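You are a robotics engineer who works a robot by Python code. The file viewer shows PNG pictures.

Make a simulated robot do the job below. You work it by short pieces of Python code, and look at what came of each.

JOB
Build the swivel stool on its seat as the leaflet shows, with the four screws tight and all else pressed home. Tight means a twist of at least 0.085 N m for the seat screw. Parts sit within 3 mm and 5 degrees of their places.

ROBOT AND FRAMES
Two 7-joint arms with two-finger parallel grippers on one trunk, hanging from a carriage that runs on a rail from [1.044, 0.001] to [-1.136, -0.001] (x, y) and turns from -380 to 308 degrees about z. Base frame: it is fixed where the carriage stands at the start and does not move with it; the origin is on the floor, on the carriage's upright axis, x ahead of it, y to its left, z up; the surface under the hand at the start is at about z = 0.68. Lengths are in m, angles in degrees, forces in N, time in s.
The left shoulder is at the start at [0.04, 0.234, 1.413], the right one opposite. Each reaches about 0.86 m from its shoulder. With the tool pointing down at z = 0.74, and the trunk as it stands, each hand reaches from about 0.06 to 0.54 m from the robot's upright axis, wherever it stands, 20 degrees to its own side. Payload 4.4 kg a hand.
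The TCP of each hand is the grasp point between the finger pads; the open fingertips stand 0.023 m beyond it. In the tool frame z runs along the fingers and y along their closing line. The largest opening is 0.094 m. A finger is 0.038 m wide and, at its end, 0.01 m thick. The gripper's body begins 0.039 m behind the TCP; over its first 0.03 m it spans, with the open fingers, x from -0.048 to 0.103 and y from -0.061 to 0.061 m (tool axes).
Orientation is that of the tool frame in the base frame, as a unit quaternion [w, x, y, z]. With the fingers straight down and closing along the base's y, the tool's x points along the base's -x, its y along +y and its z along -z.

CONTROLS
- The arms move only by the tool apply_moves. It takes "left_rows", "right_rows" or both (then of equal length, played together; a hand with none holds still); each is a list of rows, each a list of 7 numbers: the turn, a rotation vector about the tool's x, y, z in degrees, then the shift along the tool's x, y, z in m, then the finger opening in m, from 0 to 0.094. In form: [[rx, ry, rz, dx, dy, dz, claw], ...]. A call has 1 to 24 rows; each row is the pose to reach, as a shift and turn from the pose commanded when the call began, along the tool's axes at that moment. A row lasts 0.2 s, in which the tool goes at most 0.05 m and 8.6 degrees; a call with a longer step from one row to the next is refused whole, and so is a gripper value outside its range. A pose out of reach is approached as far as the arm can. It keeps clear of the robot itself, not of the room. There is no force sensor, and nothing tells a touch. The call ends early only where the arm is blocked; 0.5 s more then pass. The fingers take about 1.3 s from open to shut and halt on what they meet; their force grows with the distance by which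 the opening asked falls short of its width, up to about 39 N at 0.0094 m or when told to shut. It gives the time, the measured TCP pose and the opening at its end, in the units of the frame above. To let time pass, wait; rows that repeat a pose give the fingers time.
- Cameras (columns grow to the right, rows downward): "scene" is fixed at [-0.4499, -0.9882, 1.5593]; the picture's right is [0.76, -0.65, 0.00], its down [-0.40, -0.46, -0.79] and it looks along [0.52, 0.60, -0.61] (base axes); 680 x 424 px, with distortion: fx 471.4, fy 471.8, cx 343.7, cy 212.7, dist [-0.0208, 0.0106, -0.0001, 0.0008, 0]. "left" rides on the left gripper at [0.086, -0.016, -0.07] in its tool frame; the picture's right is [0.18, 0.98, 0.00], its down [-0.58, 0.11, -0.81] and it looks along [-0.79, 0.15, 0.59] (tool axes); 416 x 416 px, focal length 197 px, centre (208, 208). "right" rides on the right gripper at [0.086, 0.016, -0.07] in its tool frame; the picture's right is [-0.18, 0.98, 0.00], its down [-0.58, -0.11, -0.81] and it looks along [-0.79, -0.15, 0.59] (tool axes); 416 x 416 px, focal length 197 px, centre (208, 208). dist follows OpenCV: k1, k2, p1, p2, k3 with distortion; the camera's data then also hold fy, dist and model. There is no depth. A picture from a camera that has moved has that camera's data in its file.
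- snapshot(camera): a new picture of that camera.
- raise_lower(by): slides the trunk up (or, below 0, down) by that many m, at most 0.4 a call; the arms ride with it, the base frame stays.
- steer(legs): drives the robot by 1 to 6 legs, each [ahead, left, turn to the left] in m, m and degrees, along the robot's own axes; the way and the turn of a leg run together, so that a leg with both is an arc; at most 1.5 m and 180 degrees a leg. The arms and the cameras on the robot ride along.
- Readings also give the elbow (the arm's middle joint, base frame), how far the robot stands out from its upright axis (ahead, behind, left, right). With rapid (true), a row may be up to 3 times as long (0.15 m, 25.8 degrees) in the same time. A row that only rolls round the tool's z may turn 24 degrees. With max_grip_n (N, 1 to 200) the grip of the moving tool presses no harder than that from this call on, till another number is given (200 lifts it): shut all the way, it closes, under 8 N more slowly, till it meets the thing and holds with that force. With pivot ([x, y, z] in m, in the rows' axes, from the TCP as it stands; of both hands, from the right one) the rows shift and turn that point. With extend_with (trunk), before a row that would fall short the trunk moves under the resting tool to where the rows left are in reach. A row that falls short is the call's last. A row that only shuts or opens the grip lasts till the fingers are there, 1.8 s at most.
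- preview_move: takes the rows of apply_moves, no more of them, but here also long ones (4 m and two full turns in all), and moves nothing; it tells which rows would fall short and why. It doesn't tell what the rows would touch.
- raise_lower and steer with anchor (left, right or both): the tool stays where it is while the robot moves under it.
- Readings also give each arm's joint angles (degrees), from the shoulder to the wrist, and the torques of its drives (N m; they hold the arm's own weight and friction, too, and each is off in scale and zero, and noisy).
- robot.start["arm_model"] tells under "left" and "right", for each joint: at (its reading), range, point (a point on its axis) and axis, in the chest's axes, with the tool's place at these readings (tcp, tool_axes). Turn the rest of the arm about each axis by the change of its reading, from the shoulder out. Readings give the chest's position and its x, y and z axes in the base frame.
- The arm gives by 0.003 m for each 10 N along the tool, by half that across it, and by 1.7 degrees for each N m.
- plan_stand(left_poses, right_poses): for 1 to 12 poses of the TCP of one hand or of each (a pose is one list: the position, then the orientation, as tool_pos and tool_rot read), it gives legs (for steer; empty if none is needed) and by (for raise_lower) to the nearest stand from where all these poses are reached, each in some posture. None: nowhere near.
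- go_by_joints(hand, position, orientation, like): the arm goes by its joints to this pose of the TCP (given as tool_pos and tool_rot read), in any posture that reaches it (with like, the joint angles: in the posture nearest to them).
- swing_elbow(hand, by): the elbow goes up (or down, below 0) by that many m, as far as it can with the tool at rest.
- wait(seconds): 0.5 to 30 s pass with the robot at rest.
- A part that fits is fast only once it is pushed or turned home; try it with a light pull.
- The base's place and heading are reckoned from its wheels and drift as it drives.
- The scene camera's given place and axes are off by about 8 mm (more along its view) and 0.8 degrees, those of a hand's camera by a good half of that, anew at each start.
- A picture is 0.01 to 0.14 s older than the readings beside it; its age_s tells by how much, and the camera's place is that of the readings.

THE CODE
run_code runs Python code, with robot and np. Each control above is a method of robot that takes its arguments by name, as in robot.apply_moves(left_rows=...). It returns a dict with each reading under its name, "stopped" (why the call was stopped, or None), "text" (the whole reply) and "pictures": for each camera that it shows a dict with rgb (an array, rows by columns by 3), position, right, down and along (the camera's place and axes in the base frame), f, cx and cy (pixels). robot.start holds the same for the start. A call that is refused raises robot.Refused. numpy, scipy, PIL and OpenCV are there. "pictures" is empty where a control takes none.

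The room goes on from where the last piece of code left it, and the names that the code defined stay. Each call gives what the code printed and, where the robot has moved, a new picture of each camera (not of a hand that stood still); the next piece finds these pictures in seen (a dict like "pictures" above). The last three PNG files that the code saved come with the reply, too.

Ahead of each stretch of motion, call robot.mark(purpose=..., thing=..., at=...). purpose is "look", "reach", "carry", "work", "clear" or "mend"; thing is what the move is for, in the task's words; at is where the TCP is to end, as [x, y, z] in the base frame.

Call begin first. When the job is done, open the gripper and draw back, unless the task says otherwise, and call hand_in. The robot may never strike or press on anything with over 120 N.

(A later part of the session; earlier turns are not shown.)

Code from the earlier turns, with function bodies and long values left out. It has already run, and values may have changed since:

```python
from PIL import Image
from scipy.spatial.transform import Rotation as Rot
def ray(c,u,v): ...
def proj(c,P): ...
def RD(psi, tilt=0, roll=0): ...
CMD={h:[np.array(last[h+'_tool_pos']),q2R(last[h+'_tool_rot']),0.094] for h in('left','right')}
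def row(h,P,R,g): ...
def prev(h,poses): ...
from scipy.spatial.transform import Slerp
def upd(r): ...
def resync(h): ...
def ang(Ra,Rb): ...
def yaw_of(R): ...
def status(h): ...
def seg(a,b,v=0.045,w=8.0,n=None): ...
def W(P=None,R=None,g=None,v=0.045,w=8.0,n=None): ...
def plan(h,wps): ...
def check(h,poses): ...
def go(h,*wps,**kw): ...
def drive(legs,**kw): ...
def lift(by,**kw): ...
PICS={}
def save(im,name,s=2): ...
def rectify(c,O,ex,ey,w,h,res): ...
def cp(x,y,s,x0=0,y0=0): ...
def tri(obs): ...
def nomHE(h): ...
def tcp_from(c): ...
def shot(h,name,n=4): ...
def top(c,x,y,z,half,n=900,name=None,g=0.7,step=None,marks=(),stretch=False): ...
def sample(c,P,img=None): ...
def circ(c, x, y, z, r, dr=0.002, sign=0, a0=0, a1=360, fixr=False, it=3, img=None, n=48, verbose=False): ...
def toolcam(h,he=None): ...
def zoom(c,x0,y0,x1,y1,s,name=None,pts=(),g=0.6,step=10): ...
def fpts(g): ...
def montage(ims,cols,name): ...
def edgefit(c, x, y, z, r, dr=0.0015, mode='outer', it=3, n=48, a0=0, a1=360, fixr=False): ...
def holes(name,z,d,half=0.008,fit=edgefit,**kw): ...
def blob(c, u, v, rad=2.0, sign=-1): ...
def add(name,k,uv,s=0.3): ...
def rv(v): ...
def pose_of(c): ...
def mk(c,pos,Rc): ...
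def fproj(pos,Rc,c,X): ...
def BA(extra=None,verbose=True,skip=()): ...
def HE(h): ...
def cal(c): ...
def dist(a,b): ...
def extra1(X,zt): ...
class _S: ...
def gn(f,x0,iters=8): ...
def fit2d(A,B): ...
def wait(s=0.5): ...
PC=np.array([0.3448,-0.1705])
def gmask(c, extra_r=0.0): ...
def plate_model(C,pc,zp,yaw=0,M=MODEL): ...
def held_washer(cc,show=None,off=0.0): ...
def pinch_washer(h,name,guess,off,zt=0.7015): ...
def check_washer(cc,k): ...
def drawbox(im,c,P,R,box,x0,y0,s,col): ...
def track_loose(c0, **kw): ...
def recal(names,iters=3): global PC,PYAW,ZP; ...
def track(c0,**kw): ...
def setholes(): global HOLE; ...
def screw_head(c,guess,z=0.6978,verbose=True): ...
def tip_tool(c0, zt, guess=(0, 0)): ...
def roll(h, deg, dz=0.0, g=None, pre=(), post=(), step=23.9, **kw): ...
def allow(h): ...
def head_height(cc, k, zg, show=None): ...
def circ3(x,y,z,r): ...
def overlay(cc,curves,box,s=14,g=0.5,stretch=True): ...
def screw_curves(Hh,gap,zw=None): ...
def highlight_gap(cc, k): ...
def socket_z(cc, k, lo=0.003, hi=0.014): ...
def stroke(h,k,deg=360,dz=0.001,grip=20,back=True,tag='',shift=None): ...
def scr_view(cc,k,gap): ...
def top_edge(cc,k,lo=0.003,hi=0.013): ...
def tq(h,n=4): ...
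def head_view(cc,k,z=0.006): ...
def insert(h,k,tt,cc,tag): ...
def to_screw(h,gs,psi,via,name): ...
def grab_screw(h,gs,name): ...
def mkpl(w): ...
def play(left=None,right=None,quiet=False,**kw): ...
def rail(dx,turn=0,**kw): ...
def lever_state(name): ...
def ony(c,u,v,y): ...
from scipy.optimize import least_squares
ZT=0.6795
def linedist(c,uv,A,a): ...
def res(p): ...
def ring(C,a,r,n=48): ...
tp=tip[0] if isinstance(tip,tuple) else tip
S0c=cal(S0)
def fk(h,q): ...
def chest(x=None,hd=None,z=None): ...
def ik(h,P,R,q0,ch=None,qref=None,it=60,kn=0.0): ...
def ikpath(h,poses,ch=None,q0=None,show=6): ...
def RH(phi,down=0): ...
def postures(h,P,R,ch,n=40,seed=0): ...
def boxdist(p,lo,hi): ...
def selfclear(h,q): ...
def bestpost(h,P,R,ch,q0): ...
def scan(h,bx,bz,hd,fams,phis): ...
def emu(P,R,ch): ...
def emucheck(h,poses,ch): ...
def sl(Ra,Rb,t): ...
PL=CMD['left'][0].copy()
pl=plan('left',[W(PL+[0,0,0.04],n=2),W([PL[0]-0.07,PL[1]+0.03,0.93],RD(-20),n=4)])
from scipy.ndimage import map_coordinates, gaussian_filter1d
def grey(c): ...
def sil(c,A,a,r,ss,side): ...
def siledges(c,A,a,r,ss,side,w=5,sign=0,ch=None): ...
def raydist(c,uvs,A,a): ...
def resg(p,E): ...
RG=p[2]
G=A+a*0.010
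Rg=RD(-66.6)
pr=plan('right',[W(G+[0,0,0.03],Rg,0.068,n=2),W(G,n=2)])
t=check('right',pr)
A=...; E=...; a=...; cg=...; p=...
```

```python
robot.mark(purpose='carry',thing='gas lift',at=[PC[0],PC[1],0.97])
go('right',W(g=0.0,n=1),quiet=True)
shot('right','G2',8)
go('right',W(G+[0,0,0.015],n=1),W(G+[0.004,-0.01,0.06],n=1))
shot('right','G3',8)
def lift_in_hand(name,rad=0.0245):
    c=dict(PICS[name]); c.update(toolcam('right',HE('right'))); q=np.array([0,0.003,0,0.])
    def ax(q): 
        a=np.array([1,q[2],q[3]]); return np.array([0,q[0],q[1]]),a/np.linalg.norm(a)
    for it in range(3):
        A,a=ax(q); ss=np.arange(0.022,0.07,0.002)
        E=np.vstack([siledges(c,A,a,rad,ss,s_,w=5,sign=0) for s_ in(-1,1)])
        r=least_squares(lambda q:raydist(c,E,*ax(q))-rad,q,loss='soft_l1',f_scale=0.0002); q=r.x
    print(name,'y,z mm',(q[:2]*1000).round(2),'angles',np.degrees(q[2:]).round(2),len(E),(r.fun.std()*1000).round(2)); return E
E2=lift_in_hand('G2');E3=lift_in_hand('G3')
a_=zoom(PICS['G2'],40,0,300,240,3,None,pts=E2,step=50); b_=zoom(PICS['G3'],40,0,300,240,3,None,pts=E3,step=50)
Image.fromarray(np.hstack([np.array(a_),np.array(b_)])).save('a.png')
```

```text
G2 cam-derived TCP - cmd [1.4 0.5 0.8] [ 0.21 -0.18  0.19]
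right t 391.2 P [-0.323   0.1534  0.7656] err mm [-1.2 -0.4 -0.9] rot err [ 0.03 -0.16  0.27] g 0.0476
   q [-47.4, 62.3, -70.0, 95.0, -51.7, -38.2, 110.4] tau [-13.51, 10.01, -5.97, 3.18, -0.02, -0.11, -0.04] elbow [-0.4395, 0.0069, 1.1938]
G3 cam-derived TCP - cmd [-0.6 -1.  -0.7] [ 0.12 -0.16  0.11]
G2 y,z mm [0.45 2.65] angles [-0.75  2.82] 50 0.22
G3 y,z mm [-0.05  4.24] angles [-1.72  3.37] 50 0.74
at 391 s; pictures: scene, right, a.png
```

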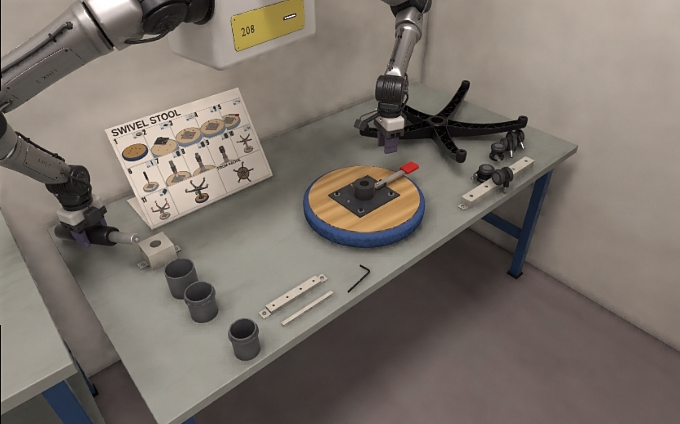

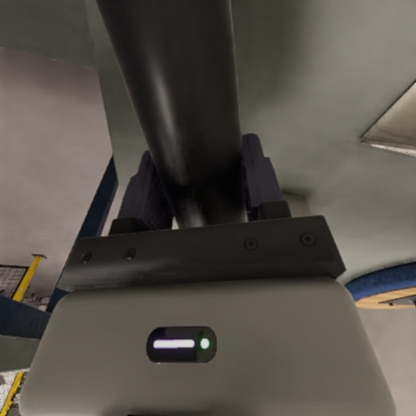

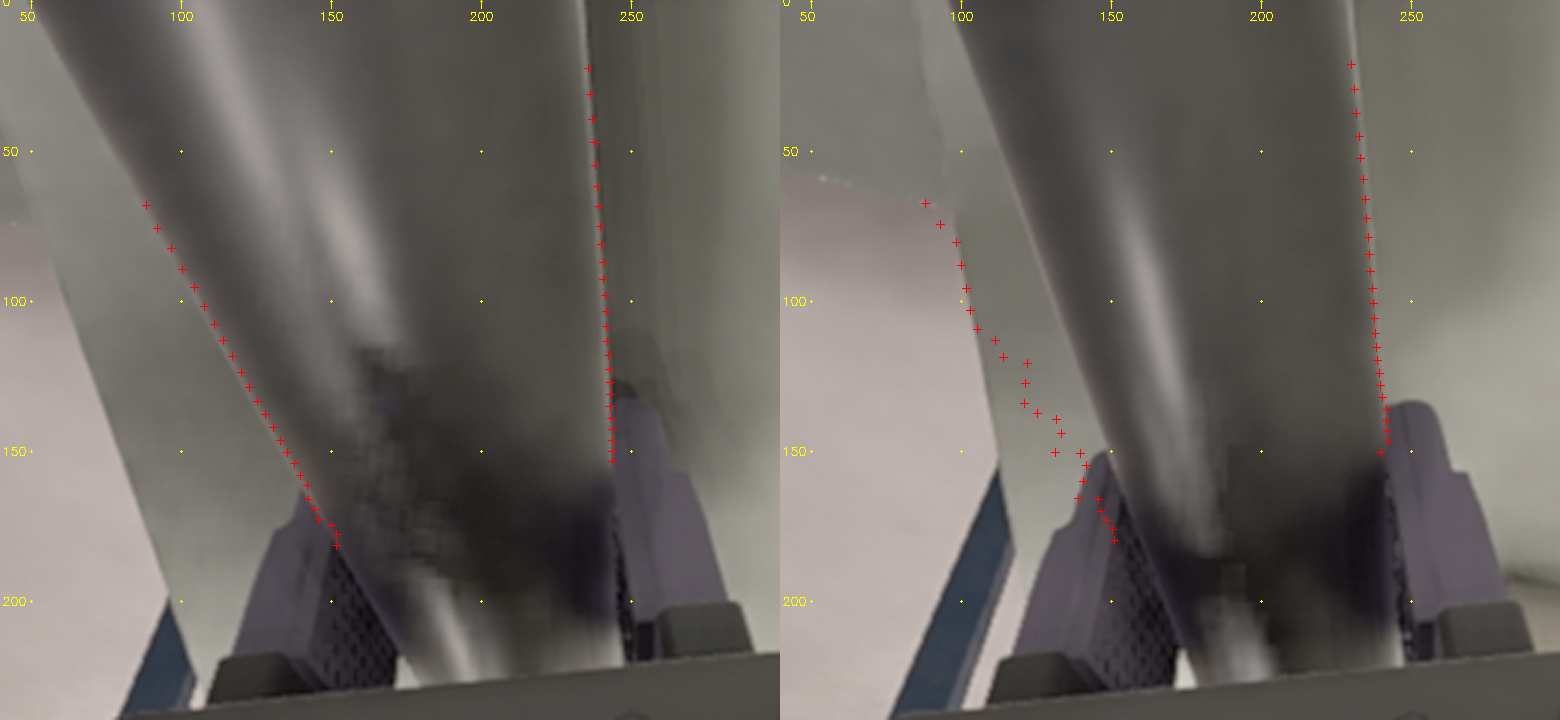

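```python
s=shot('scene','S_g3',8); zoom(s,30,170,200,300,8,'a.png')
# cone fit: r(s)=r0+k*s, s toward the rod tip
def conedist(c,uvs,A,a,r0,k):
    d=np.array([ray(c,*u) for u in uvs]); n=np.cross(d,a); nn=np.linalg.norm(n,axis=1); w=c['position']-A
    dist=np.abs((n/nn[:,None])@w); b=d@a; s_=((w@a)-b*(d@w))/(1-b*b); return dist-(r0+k*s_),s_
c0=cal(PICS['G0']); c1=cal(PICS['G1'])
A0=np.array([-0.3292,0.173,ZT+0.024]); a0=np.array([np.cos(np.radians(-66.5)),np.sin(np.radians(-66.5)),0])
E0=np.vstack([siledges(c0,A0,a0,0.0245,np.arange(-0.065,0.09,0.005),-1,w=4,sign=0),siledges(c0,A0,a0,0.0245,np.arange(-0.065,0.09,0.005),1,w=4,sign=0)])
a_=zoom(PICS['G0'],120,0,260,220,5,None,pts=E0,step=50); Image.fromarray(np.array(a_)).save('b.png')
def rs(q):
    A=np.array([q[0],0.173,ZT+q[2]]); a=np.array([np.cos(q[1]),np.sin(q[1]),q[3]]); a/=np.linalg.norm(a); return conedist(c0,E0,A,a,q[2],q[3])[0]
r=least_squares(rs,[-0.329,-1.16,0.0245,0.01],loss='soft_l1',f_scale=0.0002); print(r.x,np.degrees(r.x[3]),r.fun.std()*1000)
c=dict(PICS['G3']); c.update(toolcam('right',HE('right')))
E=np.array([(98,0),(117,55),(135,107),(150,150),(231,0),(235,55),(239,110),(242,140)],float)
for k in(0,r.x[3]):
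    r2=least_squares(lambda q:conedist(c,E,np.array([0,q[0],q[1]]),np.array([-np.cos(q[2]),0,-np.sin(q[2])]),0.0245,k)[0],[0,0.005,0.3]); print(r2.x*[1000,1000,57.3],r2.fun*1000)
```

```text
[-0.32927486 -1.17090076  0.02389931 -0.00790896] -0.4531502430669939 0.39778529571696153
[ 0.00248908  7.82636136 19.11069786] [ 0.00349258  0.01640061  0.01656998 -0.03848875 -0.04517358 -0.08278087 -0.13129787  0.25742335]
[-0.27511844  8.37609822 20.45315067] [ 0.03022992  0.02678616  0.00701261 -0.06955613 -0.22246797 -0.15097935 -0.05948879  0.42794433]
at 391 s; pictures: a.png, b.png
```

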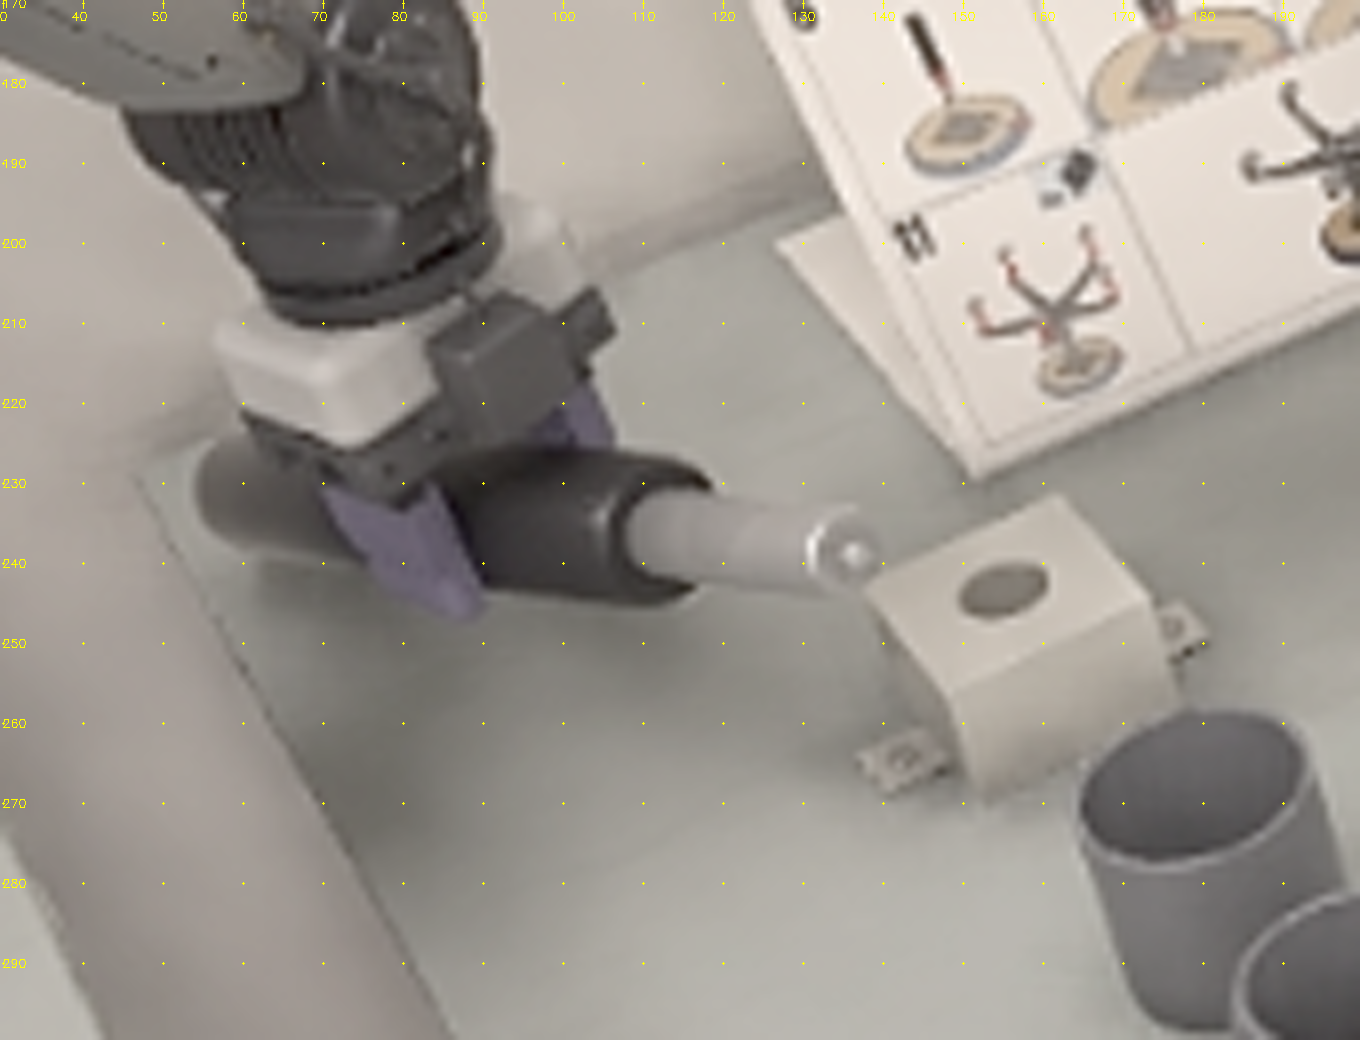

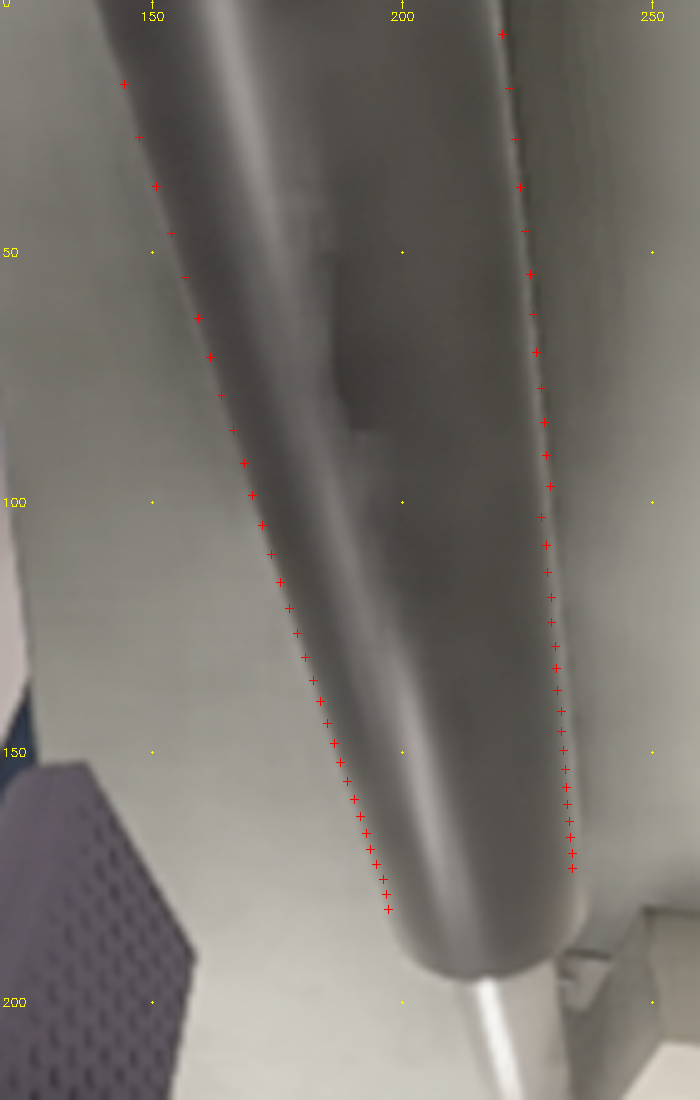

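```python
from scipy.interpolate import PchipInterpolator
from scipy.spatial.transform import RotationSpline
def smooth(h,keys,v=0.046,w=8.0,start=None):
    """keys: list of (P,R,g); returns rows along a smooth path through them"""
    ks=[tuple(start or CMD[h])]+[(np.array(P,float),R,g) for P,R,g in keys]
    d=[max(np.linalg.norm(b[0]-a[0])/v,np.degrees(Rot.from_matrix(a[1].T@b[1]).magnitude())/w,1e-3) for a,b in zip(ks[:-1],ks[1:])]
    T=np.r_[0,np.cumsum(d)]; fp=PchipInterpolator(T,np.array([k[0] for k in ks])); fg=PchipInterpolator(T,[k[2] for k in ks]); fr=Slerp(T,Rot.from_matrix([k[1] for k in ks]))
    tt=np.linspace(0,T[-1],600); P=fp(tt); Rr=fr(tt)
    c=np.r_[0,np.cumsum(np.maximum(np.linalg.norm(np.diff(P,axis=0),axis=1)/v,np.degrees((Rr[:-1].inv()*Rr[1:]).magnitude())/w)+1e-9)]
    n=max(1,int(np.ceil(c[-1]-1e-3))); ts=np.clip(np.interp(np.arange(1,n+1)/n*c[-1],c,tt),0,T[-1])
    return [(fp(t),fr(t).as_matrix(),float(np.clip(fg(t),0,0.094))) for t in ts]
pg=np.radians(19.1); aG=np.array([np.cos(pg),0,np.sin(pg)]); oG=np.array([0,0,0.0078]); tipG=oG-0.178*aG; endG=oG+0.14*aG
Re=RH(10,-19.1); print(Re@aG)
Pe=np.array([PC[0],PC[1],0.80])-Re@tipG; print(Pe)
keys=[([-0.305,0.08,0.86],sl(Rg,Re,0.18),0),([-0.25,-0.04,0.94],sl(Rg,Re,0.42),0),([-0.14,-0.15,0.985],sl(Rg,Re,0.66),0),([0.04,-0.21,0.995],sl(Rg,Re,0.88),0),([0.22,-0.195,0.995],Re,0),(Pe+[-0.03,-0.005,0.012],Re,0),(Pe,Re,0)]
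pr=smooth('right',keys); print(len(pr),check('right',pr+[(Pe-[0,0,0.075],Re,0)]))
for P,R,g in pr[::3]: print(P.round(2),'tip',(P+R@tipG).round(2),'end',(P+R@endG).round(2),'cam',(P+R@[0.11,0,-0.075]).round(2))
Tw=np.array([PC[0],PC[1],0.785]); Rw=RD(-75,35); Pw=Tw-Rw@[-0.04,0,0.11]; print(Pw)
pl=smooth('left',[([0.42,-0.09,0.885],sl(CMD['left'][1],Rw,0.45),0.06),(Pw,Rw,0.09)]); print(len(pl),check('left',pl))
print(robot.preview_move(left_rows=[row('left',*x) for x in (pl+[pl[-1]]*24)[:24]],right_rows=[row('right',*pr[i]) for i in np.linspace(0,len(pr)-1,24).round().astype(int)])['text'])
```

```text
[0. 0. 1.]
[ 0.3370932  -0.17227466  0.9754477 ]
23 every row is in reach
[-0.32  0.13  0.8 ] tip [-0.26 -0.03  0.84] end [-0.36  0.26  0.76] cam [-0.36  0.23  0.88]
[-0.3   0.06  0.88] tip [-0.28 -0.11  0.87] end [-0.31  0.2   0.87] cam [-0.34  0.13  0.98]
[-0.26 -0.03  0.93] tip [-0.27 -0.19  0.87] end [-0.24  0.11  0.97] cam [-0.3   0.02  1.05]
[-0.19 -0.11  0.97] tip [-0.22 -0.24  0.86] end [-0.16  0.    1.05] cam [-0.25 -0.09  1.09]
[-0.09 -0.17  0.99] tip [-0.12 -0.26  0.84] end [-0.06 -0.1   1.11] cam [-0.17 -0.17  1.1 ]
[ 0.03 -0.21  0.99] tip [ 0.02 -0.25  0.82] end [ 0.06 -0.17  1.13] cam [-0.06 -0.22  1.09]
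[ 0.17 -0.2   1.  ] tip [ 0.17 -0.21  0.82] end [ 0.18 -0.19  1.14] cam [ 0.06 -0.22  1.08]
[ 0.3  -0.18  0.99] tip [ 0.3  -0.18  0.81] end [ 0.3  -0.18  1.13] cam [ 0.19 -0.2   1.07]
[ 0.31954156 -0.07840161  0.85216367]
9 every row is in reach
every row is in reach
at 391 s; pictures: scene
```

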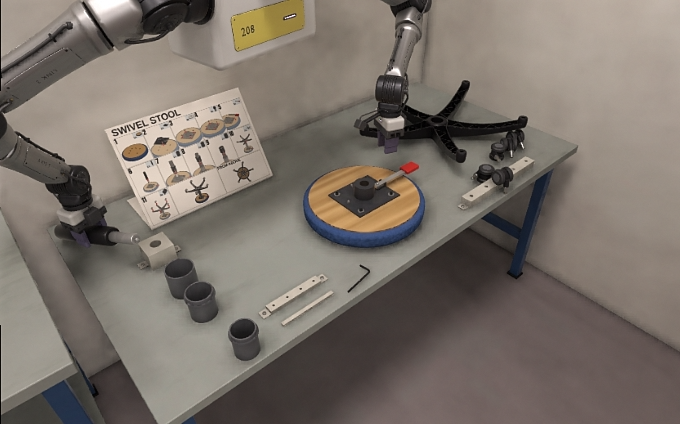

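```python
robot.mark(purpose='carry',thing='gas lift',at=list(Pe))
ok=play(left=pl,right=pr)
cl=shot('left','L59',8); cr=shot('right','G4',8); s=shot('scene','S_g4',12)
zoom(cl,0,0,416,300,3,'a.png',step=50); zoom(s,290,60,430,220,7,'b.png')
```

```text
left t 397.5 P [ 0.3195 -0.08    0.8514] err mm [-0.  -1.6 -0.8] rot err [-0.04  0.03  0.24] g 0.0902
   q [-0.1, 47.8, -93.5, 129.2, -37.5, -87.7, 101.6] tau [1.11, 6.34, 1.69, 6.21, -0.47, 0.06, -0.02] elbow [0.6114, 0.0432, 1.0645]
right t 397.5 P [ 0.3408 -0.1698  0.9766] err mm [3.7 2.5 1.2] rot err [ 0.21 -0.25  0.15] g 0.0476
   q [1.5, 7.6, -64.2, 94.5, 135.1, -33.2, 53.8] tau [6.82, -10.04, 0.55, 12.83, 0.99, -1.59, -0.03] elbow [-0.1199, -0.1038, 0.9659]
L59 cam-derived TCP - cmd [-0.1 -0.8 -0.1] [-0.04  0.07  0.2 ]
G4 cam-derived TCP - cmd [5.4 1.1 1.6] [ 0.18 -0.26  0.14]
at 398 s; pictures: scene, right, left, a.png, b.png
```

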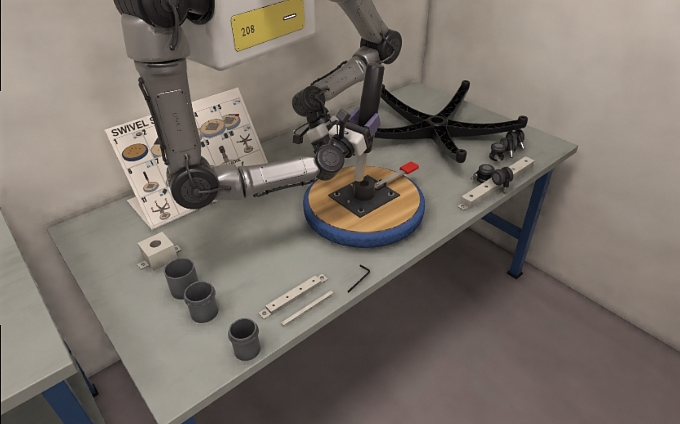

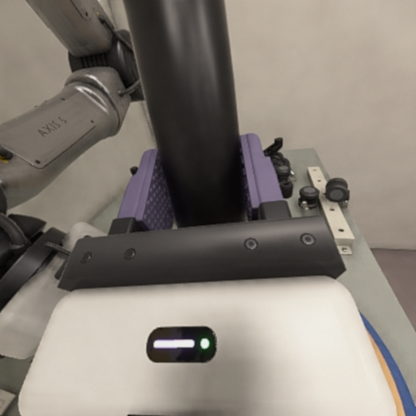

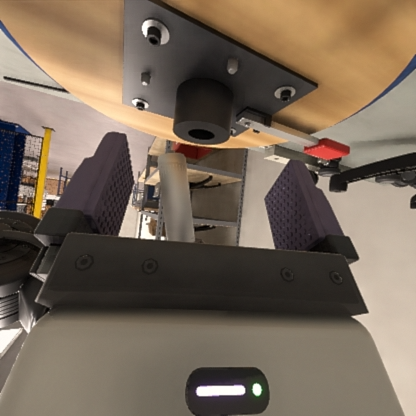

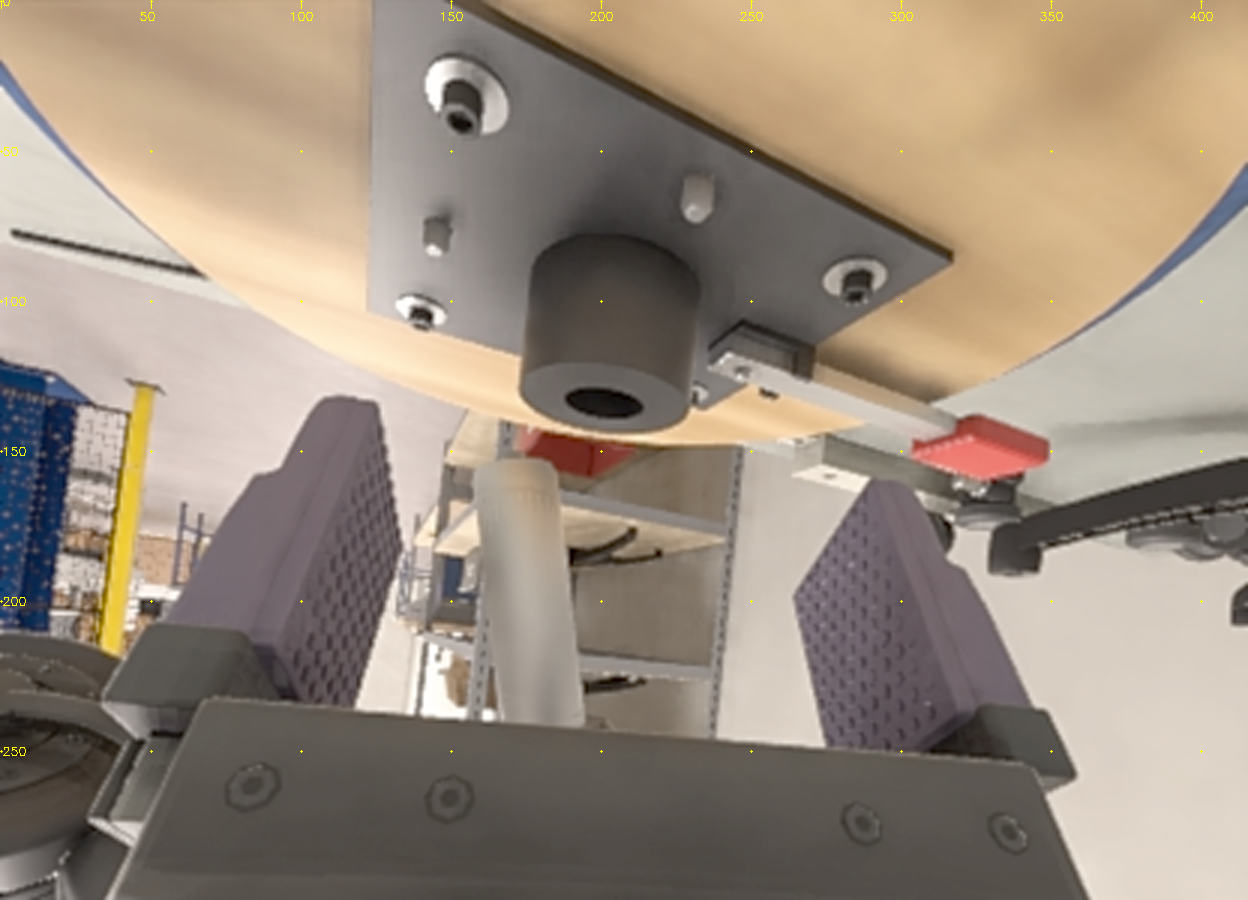

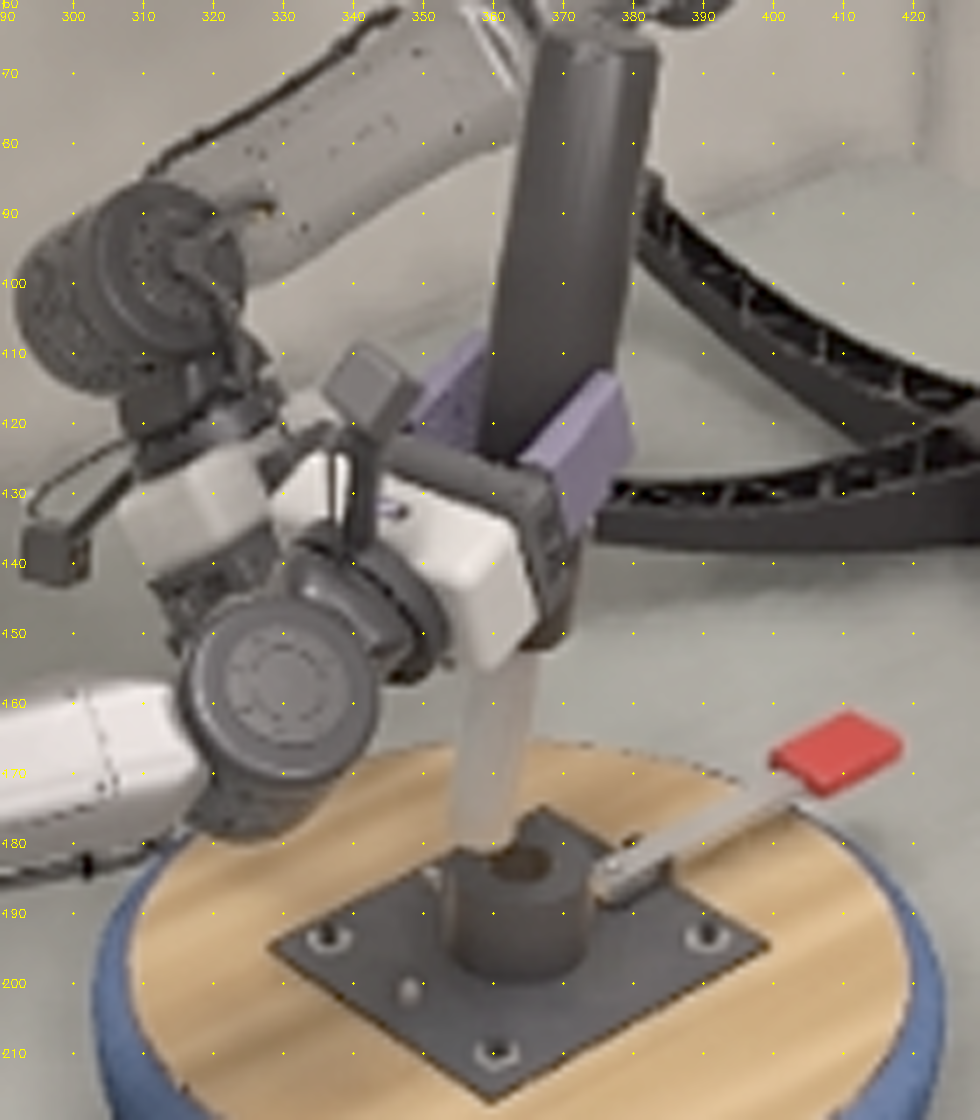

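```python
def lift_in_hand(name,q=(0,0.008,0,0.5),rad=0.0245,ws=(12,5,3)):
    c=dict(PICS[name]); c.update(toolcam('right',HE('right'))); q=np.array(q,float)
    def ax(q): 
        a=np.array([1,q[2],q[3]]); return np.array([0,q[0],q[1]]),a/np.linalg.norm(a)
    for w in ws:
        A,a=ax(q); ss=np.arange(0.03,0.10,0.003)
        E=np.vstack([siledges(c,A,a,rad,ss,s_,w=w,sign=1) for s_ in(-1,1)])
        r=least_squares(lambda q:raydist(c,E,*ax(q))-rad,q,loss='soft_l1',f_scale=0.0002); q=r.x
    print(name,'y,z mm',(q[:2]*1000).round(2),'angles',np.degrees(np.arctan(q[2:])).round(2),len(E),(r.fun.std()*1000).round(2)); return q,E,ax(q)
qh,E4,(oh,ah)=lift_in_hand('G4')
zoom(PICS['G4'],80,0,300,240,4,'a.png',pts=E4,step=50)
clc=track(PICS['L59'],extra_r=0.012)
Pm,Rm=pose_of(PICS['G4']); Aw=Pm+Rm@oh; aw=Rm@ah; print('world axis',Aw,aw,'tip',Aw-0.178*aw)
css=cal(PICS['S_g4'])
cv=[ring(Aw-aw*0.178,aw,0.0125),sil(clc,Aw,aw,0.014,np.arange(-0.17,-0.09,0.002),1),sil(clc,Aw,aw,0.014,np.arange(-0.17,-0.09,0.002),-1),ring(np.array([PC[0],PC[1],0.777]),np.array([0,0,1.]),0.0142),ring(np.array([PC[0],PC[1],0.777]),np.array([0,0,1.]),0.03)]
Image.fromarray(overlay(clc,cv,(140,70,260,250),6)).save('b.png')
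cv=[ring(Aw-aw*0.178,aw,0.0125),ring(Aw+aw*0.14,aw,0.021),ring(Aw+aw*0.05,aw,0.0245),cv[3],cv[4]]+[sil(css,Aw,aw,0.014,np.arange(-0.17,-0.09,0.002),s_) for s_ in(-1,1)]
Image.fromarray(overlay(css,cv,(330,55,400,205),8)).save('c.png')
```

```text
G4 y,z mm [ 0.18 12.47] angles [-1.39 37.44] 38 0.15
track shift [-2.16  0.24 -0.98  0.03 -0.27  0.43] sd [0.36 0.16 0.26] {0: (194, -0.01, 0.1), 1: (69, 0.2, 0.3), 2: (39, 0.4, 0.4), 3: (34, 0.5, 0.5)} TCP [318.09 -79.06 850.92] -cmd [-1.45 -0.65 -1.24]
world axis [ 0.35324511 -0.16859452  0.98096377] [0.30214479 0.07118661 0.95060033] tip [ 0.29946334 -0.18126574  0.81175691]
at 398 s; pictures: a.png, b.png, c.png
```

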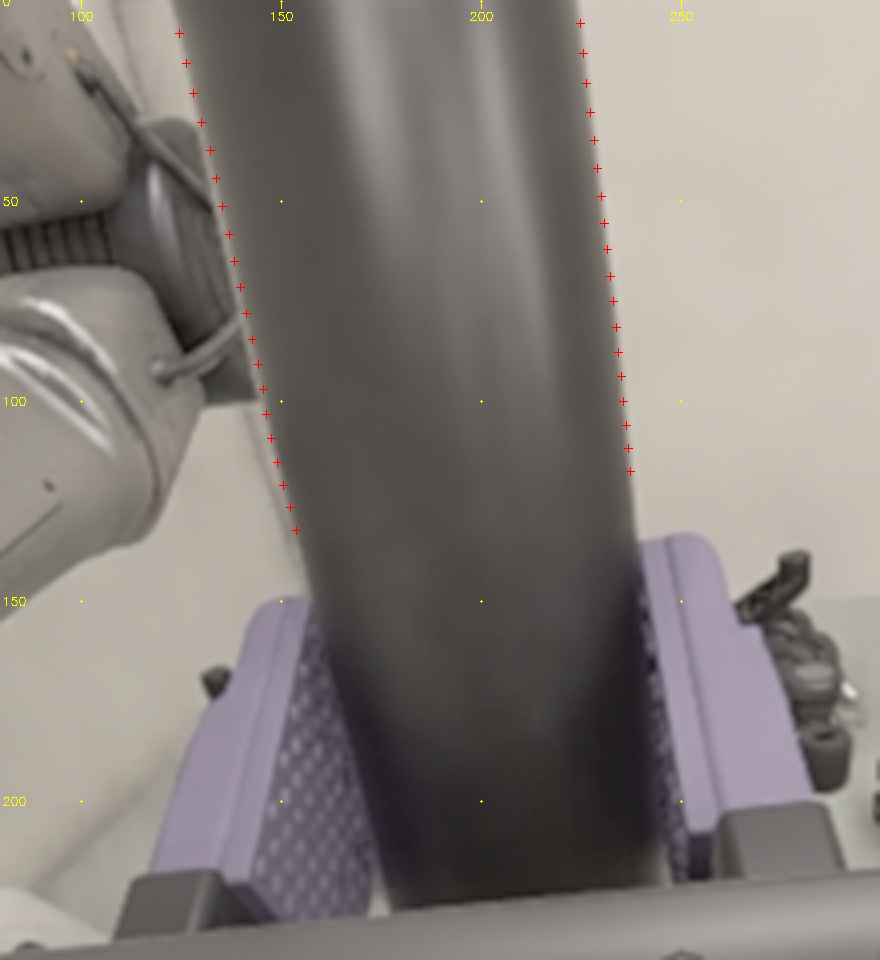

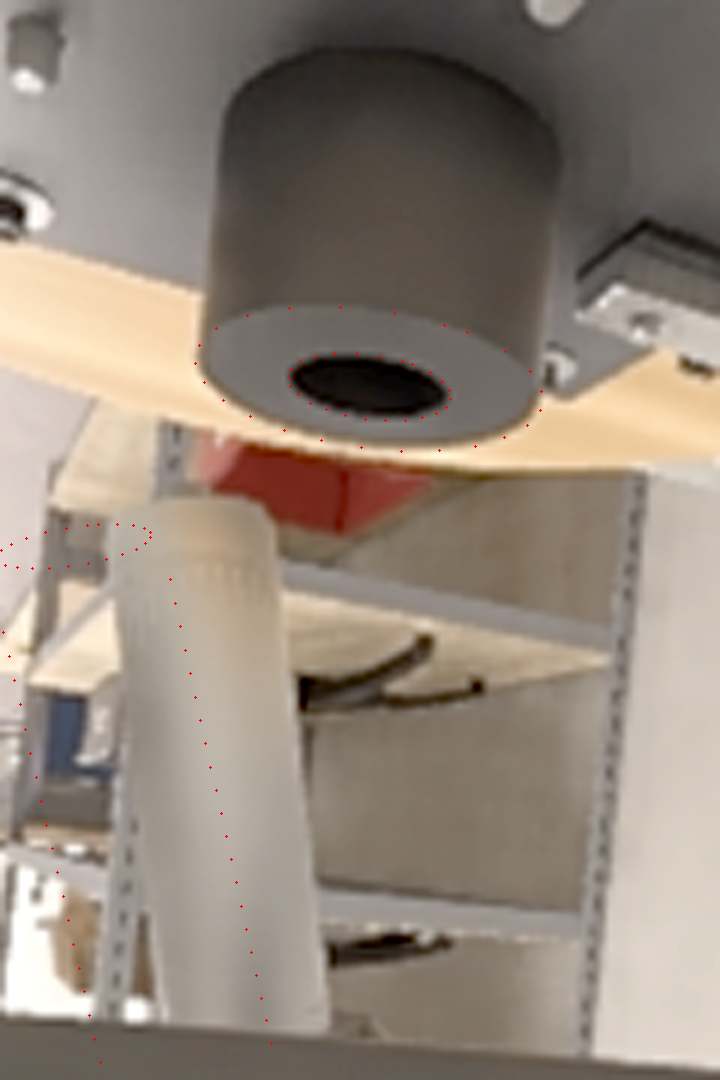

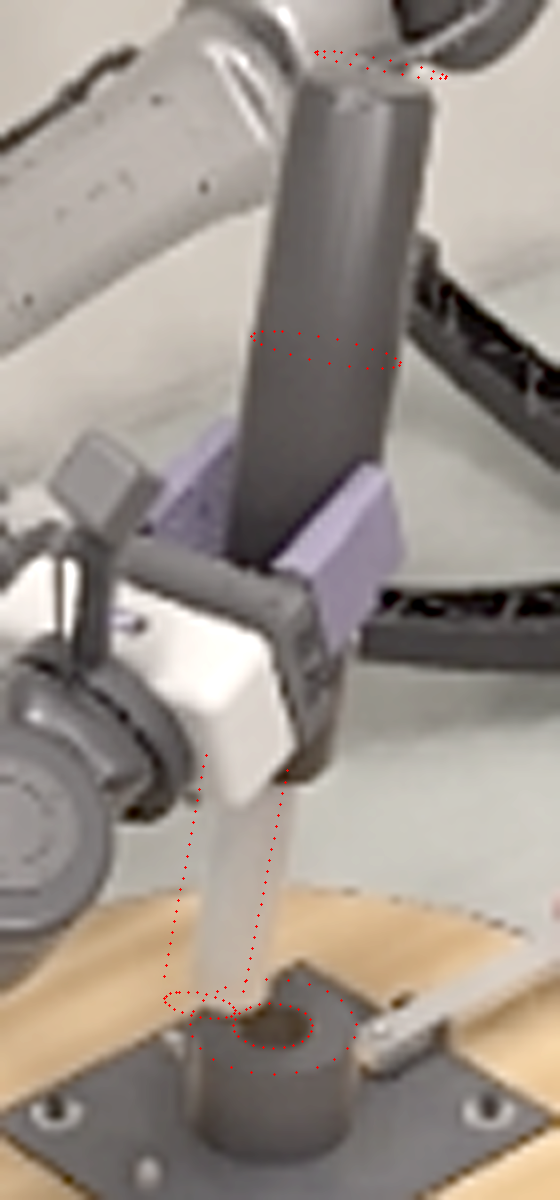

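```python
ZS=0.777; SOCK=np.array([PC[0],PC[1],ZS]); UZ=np.array([0,0,1.])
def fitrod(clc,css,q,rr=0.014,zr=(0.815,0.875),show=True,ws=(4,2.5,2)):
    q=np.array(q,float)
    def ax(q):
        a=np.array([q[2],q[3],1]); return np.array([q[0],q[1],0.80]),a/np.linalg.norm(a)
    for w in ws:
        A,a=ax(q); ss=np.arange(zr[0],zr[1],0.003)-0.80
        El=np.vstack([siledges(clc,A,a,rr,ss,s_,w=w,sign=0) for s_ in(-1,1)])
        Es=np.vstack([siledges(css,A,a,rr,ss,s_,w=min(w,2),sign=0,ch=[1,-1.6,0.6] if False else None) for s_ in(-1,1)])
        def rs(q): 
            A,a=ax(q); return np.r_[(raydist(clc,El,A,a)-q[4])/0.0003,(raydist(css,Es,A,a)-q[5])/0.0007,(q[4]-rr)/0.0003]
        r=least_squares(rs,np.r_[q[:4],rr,rr],loss='soft_l1'); q=r.x
    A,a=ax(q); print('rod at z=.80 - socket mm',((A-SOCK)[:2]*1000).round(2),'lean deg',np.degrees(np.arctan(q[2:4])).round(2),'r',(q[4:]*1000).round(2),len(El),len(Es),r.fun.std().round(2))
    return q[:4],A,a,El,Es
El=np.array([(158.7,165),(162.5,200),(166.8,236),(186.3,165),(190.2,200),(194,238)],float); Es=np.array([(356.3,156),(354,177),(366.2,156),(363.3,177),(361.5,100),(379,100)],float)
def rs(q):
    a=np.array([q[2],q[3],1]); a/=np.linalg.norm(a); A=np.array([q[0],q[1],0.8])
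    return np.r_[raydist(clc,El,A,a)-0.014,0.5*(raydist(css,Es,A,a)-np.array([0.014]*4+[0.0245]*2))]
r=least_squares(rs,[0.32,-0.175,0.17,0.03]); print(r.x,r.fun*1000)
qr,Ar,ar,El,Es=fitrod(clc,css,r.x)
print('in right tool',Rm.T@ar,np.degrees(np.arctan2((Rm.T@ar)[2],(Rm.T@ar)[0])),Rm.T@(Ar+ar*0.18-Pm))
a_=zoom(PICS['L59'],140,110,240,250,6,None,pts=El); b_=zoom(PICS['S_g4'],340,140,390,210,12,None,pts=Es)
Image.fromarray(np.hstack([np.array(a_),np.array(b_)])).save('a.png')
```

```text
[ 0.3164517  -0.17680241  0.21174145  0.035635  ] [-0.32747154 -0.22753669 -0.50541618 -0.33069719 -0.19635059 -0.49099231  0.25679411 -0.78748168 -0.82891151 -0.30654374 -1.22239513 -0.90360229]
rod at z=.80 - socket mm [-29.02  -5.26] lean deg [12.39  1.82] r [14.32 13.54] 42 42 2.09
in right tool [0.84908736 0.00485716 0.52823013] 31.8863701901134 [-0.0050332   0.00236741  0.01101583]
at 398 s; pictures: a.png
```

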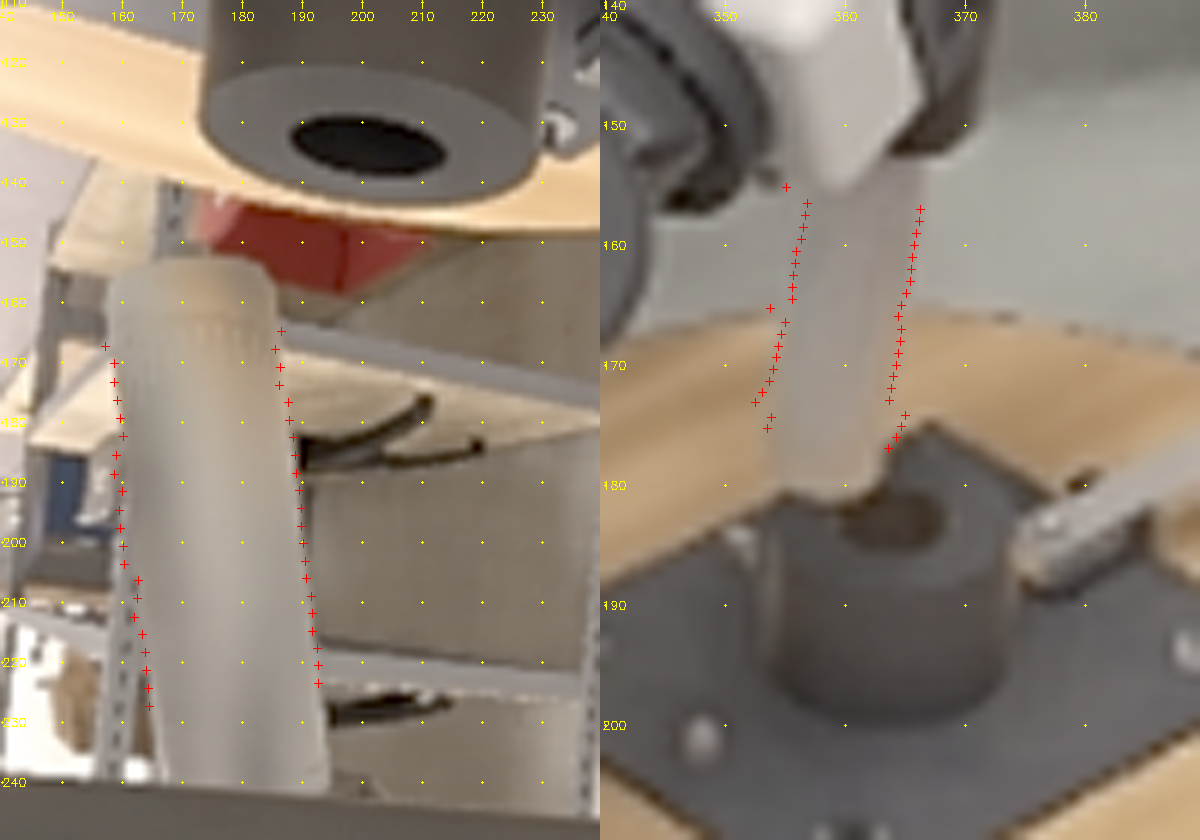

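```python
def on_axis(c,uv,A,a):
    d=ray(c,*uv); w=c['position']-A; b=d@a; return A+a*((w@a)-b*(d@w))/(1-b*b)
ar=np.array([np.tan(np.radians(12.2)),np.tan(np.radians(1.95)),1]); ar/=np.linalg.norm(ar); Ar=np.array([0.3160,-0.1765,0.80])
tipw=on_axis(clc,(171.8,155.0),Ar,ar); print('tip',tipw, on_axis(css,(358,179),Ar,ar))
Pc,Rc,_=CMD['right']
def align(a,b=np.array([0,0,1.])):
    v=np.cross(a,b); s=np.linalg.norm(v); return Rot.from_rotvec(v/s*np.arctan2(s,a@b)).as_matrix() if s>1e-9 else np.eye(3)
M=align(ar); Pm,Rm=pose_of(PICS['G4'])
Pn=SOCK+[0,0,0.011]-M@(tipw-Pm); Pn=Pn-(Pm-Pc)*0.7; Rn=M@Rc; print(Pn,Pn-Pc)
robot.mark(purpose='carry',thing='gas lift',at=list(Pn))
pr=plan('right',[W(Pn,Rn,n=4)]); t=check('right',pr+[(Pn-[0,0,0.07],Rn,0)]); print(t)
if t.startswith('every') and play(right=pr):
    cl=shot('left','L60',8); cr=shot('right','G5',8); s=shot('scene','S_g5',12)
    clc=track(cl,extra_r=0.012); css=cal(s)
    qr,Ar,ar,El,Es=fitrod(clc,css,[PC[0],PC[1],0,0],zr=(0.80,0.865))
    a_=zoom(cl,150,110,250,250,6,None,pts=El); b_=zoom(s,340,140,390,210,12,None,pts=Es)
    Image.fromarray(np.hstack([np.array(a_),np.array(b_)])).save('a.png')
```

```text
tip [ 0.31674587 -0.17638254  0.80344979] [ 0.31710195 -0.17632647  0.80509673]
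[ 0.32885955 -0.17220746  0.96185353] [-0.00823365  0.0000672  -0.01359417]
every row is in reach
right t 399.4 P [ 0.3293 -0.1719  0.964 ] err mm [0.4 0.3 2.1] rot err [0.03 0.16 0.26] g 0.0476
   q [-3.3, 3.0, -57.1, 85.1, 142.1, -51.6, 43.6] tau [5.49, -10.41, -0.76, 12.03, 1.15, -1.89, -0.11] elbow [-0.1001, -0.0718, 0.9599]
L60 cam-derived TCP - cmd [-0.5 -0.9 -0.1] [-0.05  0.09  0.19]
G5 cam-derived TCP - cmd [1.5 0.3 2.7] [0.21 0.03 0.35]
track shift [-1.69  0.26 -0.85  0.03 -0.18  0.35] sd [0.4  0.17 0.26] {0: (194, 0.0, 0.1), 1: (72, 0.2, 0.2), 2: (39, 0.4, 0.4), 3: (34, 0.5, 0.5)} TCP [318.   -79.24 851.  ] -cmd [-1.54 -0.84 -1.17]
rod at z=.80 - socket mm [-3.38 -0.36] lean deg [-0.1   1.89] r [14.16 13.58] 44 44 1.48
at 399 s; pictures: scene, right, a.png
```

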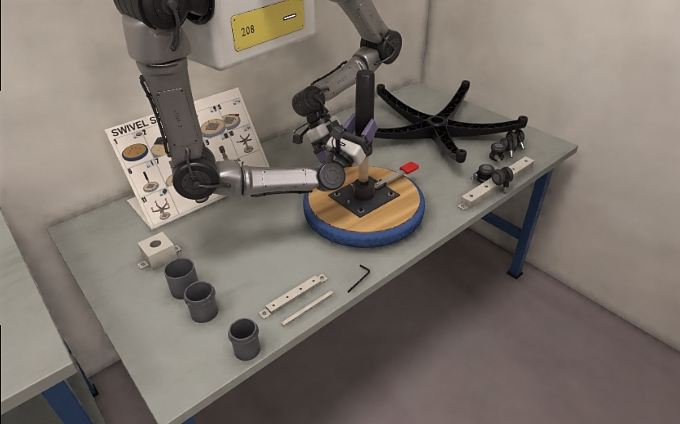

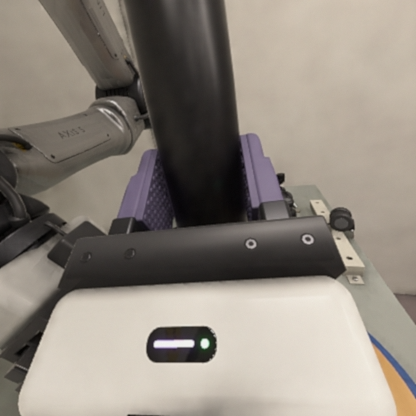

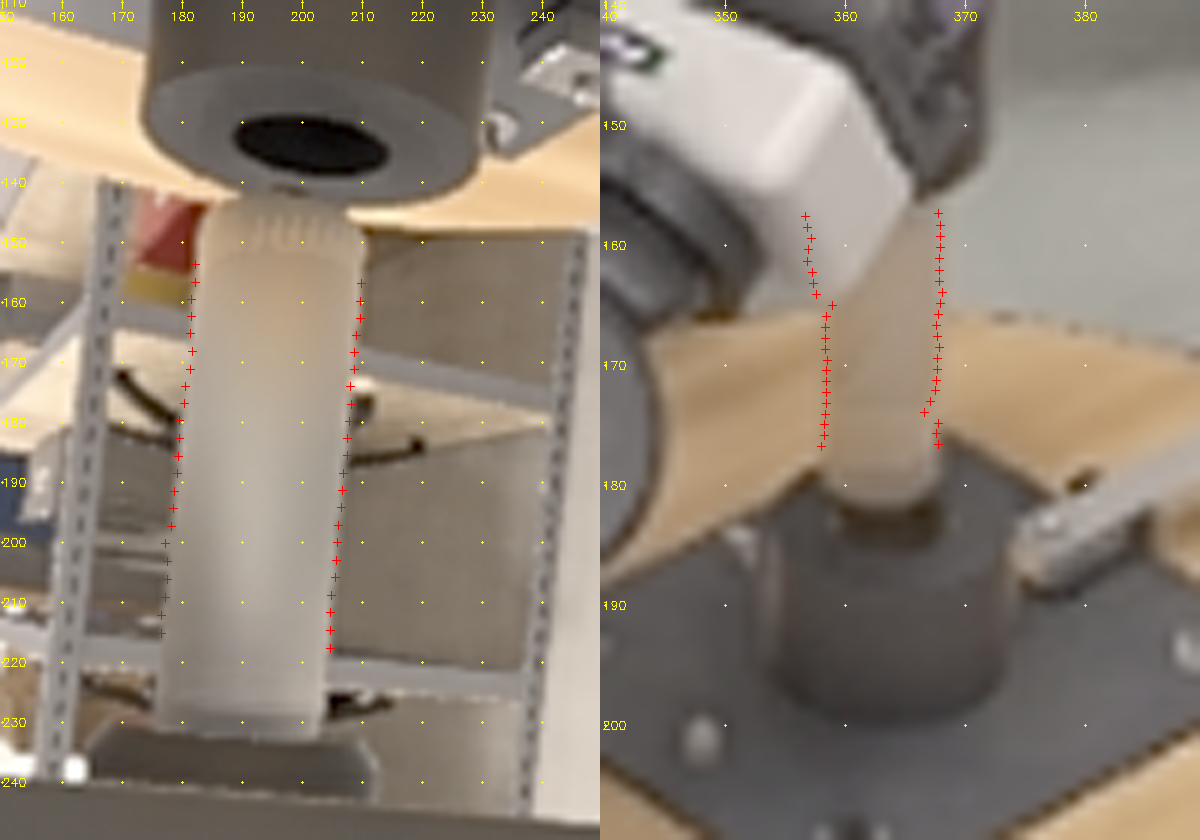

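```python
def lat(c,E,A,a):
    d=np.array([ray(c,*u) for u in E]); n=np.cross(d,a); n/=np.linalg.norm(n,axis=1)[:,None]; return n@(A-c['position'])
def centre_off(c,A,a,r,ss,w=2,ch=None,sign=0):
    # mean sideways offset (m) of the real cylinder from the model, along e2 = view x a, and its radius
    L=[]; Es=[]
    for s_ in(-1,1):
        E=siledges(c,A,a,r,ss,s_,w=w,ch=ch,sign=sign); L.append(np.median(lat(c,E,A,a))); Es.append(E)
    v=A-c['position']; e2=np.cross(v,a); e2/=np.linalg.norm(e2)
    return -(L[0]+L[1])/2,abs(L[0]-L[1])/2,e2,np.vstack(Es)
def rod_off(clc,css,A,sr=(0.0,0.022),verbose=True):
    o={}
    o['l_sock']=centre_off(clc,SOCK,UZ,0.030,np.arange(-0.03,-0.002,0.003),w=2)
    o['l_rod']=centre_off(clc,A,UZ,0.014,np.arange(*sr,0.002),w=2.5)
    o['l_rodhi']=centre_off(clc,A,UZ,0.014,np.arange(0.05,0.07,0.002),w=2.5)
    o['s_sock']=centre_off(css,SOCK,UZ,0.030,np.arange(-0.032,-0.010,0.003),w=1.5)
    o['s_rod']=centre_off(css,A,UZ,0.014,np.arange(sr[0]+0.008,sr[1]+0.012,0.002),w=1.5,ch=[0.2,0,1])
    o['s_top']=centre_off(css,A,UZ,0.0235,np.arange(0.215,0.25,0.003),w=2)
    for k,v in o.items(): print(k,'off %.2f r %.2f'%(v[0]*1000,v[1]*1000),v[2].round(2))
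    return o
A=np.array([PC[0]-0.0034,PC[1]+0.0,0.80]); o=rod_off(clc,css,A)
a_=zoom(cl,150,70,250,250,5,None,pts=np.vstack([o[k][3] for k in o if k[0]=='l'])); b_=zoom(s,340,60,400,210,6,None,pts=np.vstack([o[k][3] for k in o if k[0]=='s']))
Image.fromarray(np.hstack([np.array(a_),np.array(b_)])).save('a.png')
Pm,Rm=pose_of(PICS['G5']); print('tool y',Rm[:,1],'TCP',Pm,'plane offset of the socket',(SOCK-Pm)@Rm[:,1]*1000)
circ(clc,PC[0],PC[1],ZS,0.0135,0.002,1,verbose=True)
```

```text
l_sock off 0.37 r 29.34 [-0.94 -0.34  0.  ]
l_rod off 0.10 r 14.20 [-0.95 -0.33  0.  ]
l_rodhi off -0.51 r 14.21 [-0.95 -0.33  0.  ]
s_sock off -1.02 r 30.15 [ 0.72 -0.69  0.  ]
s_rod off -0.14 r 13.01 [ 0.73 -0.69  0.  ]
s_top off 0.38 r 23.88 [ 0.73 -0.69  0.  ]
tool y [ 0.17842346 -0.98395251  0.00159182] TCP [ 0.3298138  -0.17191401  0.96427338] plane offset of the socket 1.3913295975343476
circle 0.3441 -0.1707 r 0.0137 res 0.09
at 399 s; pictures: a.png
```

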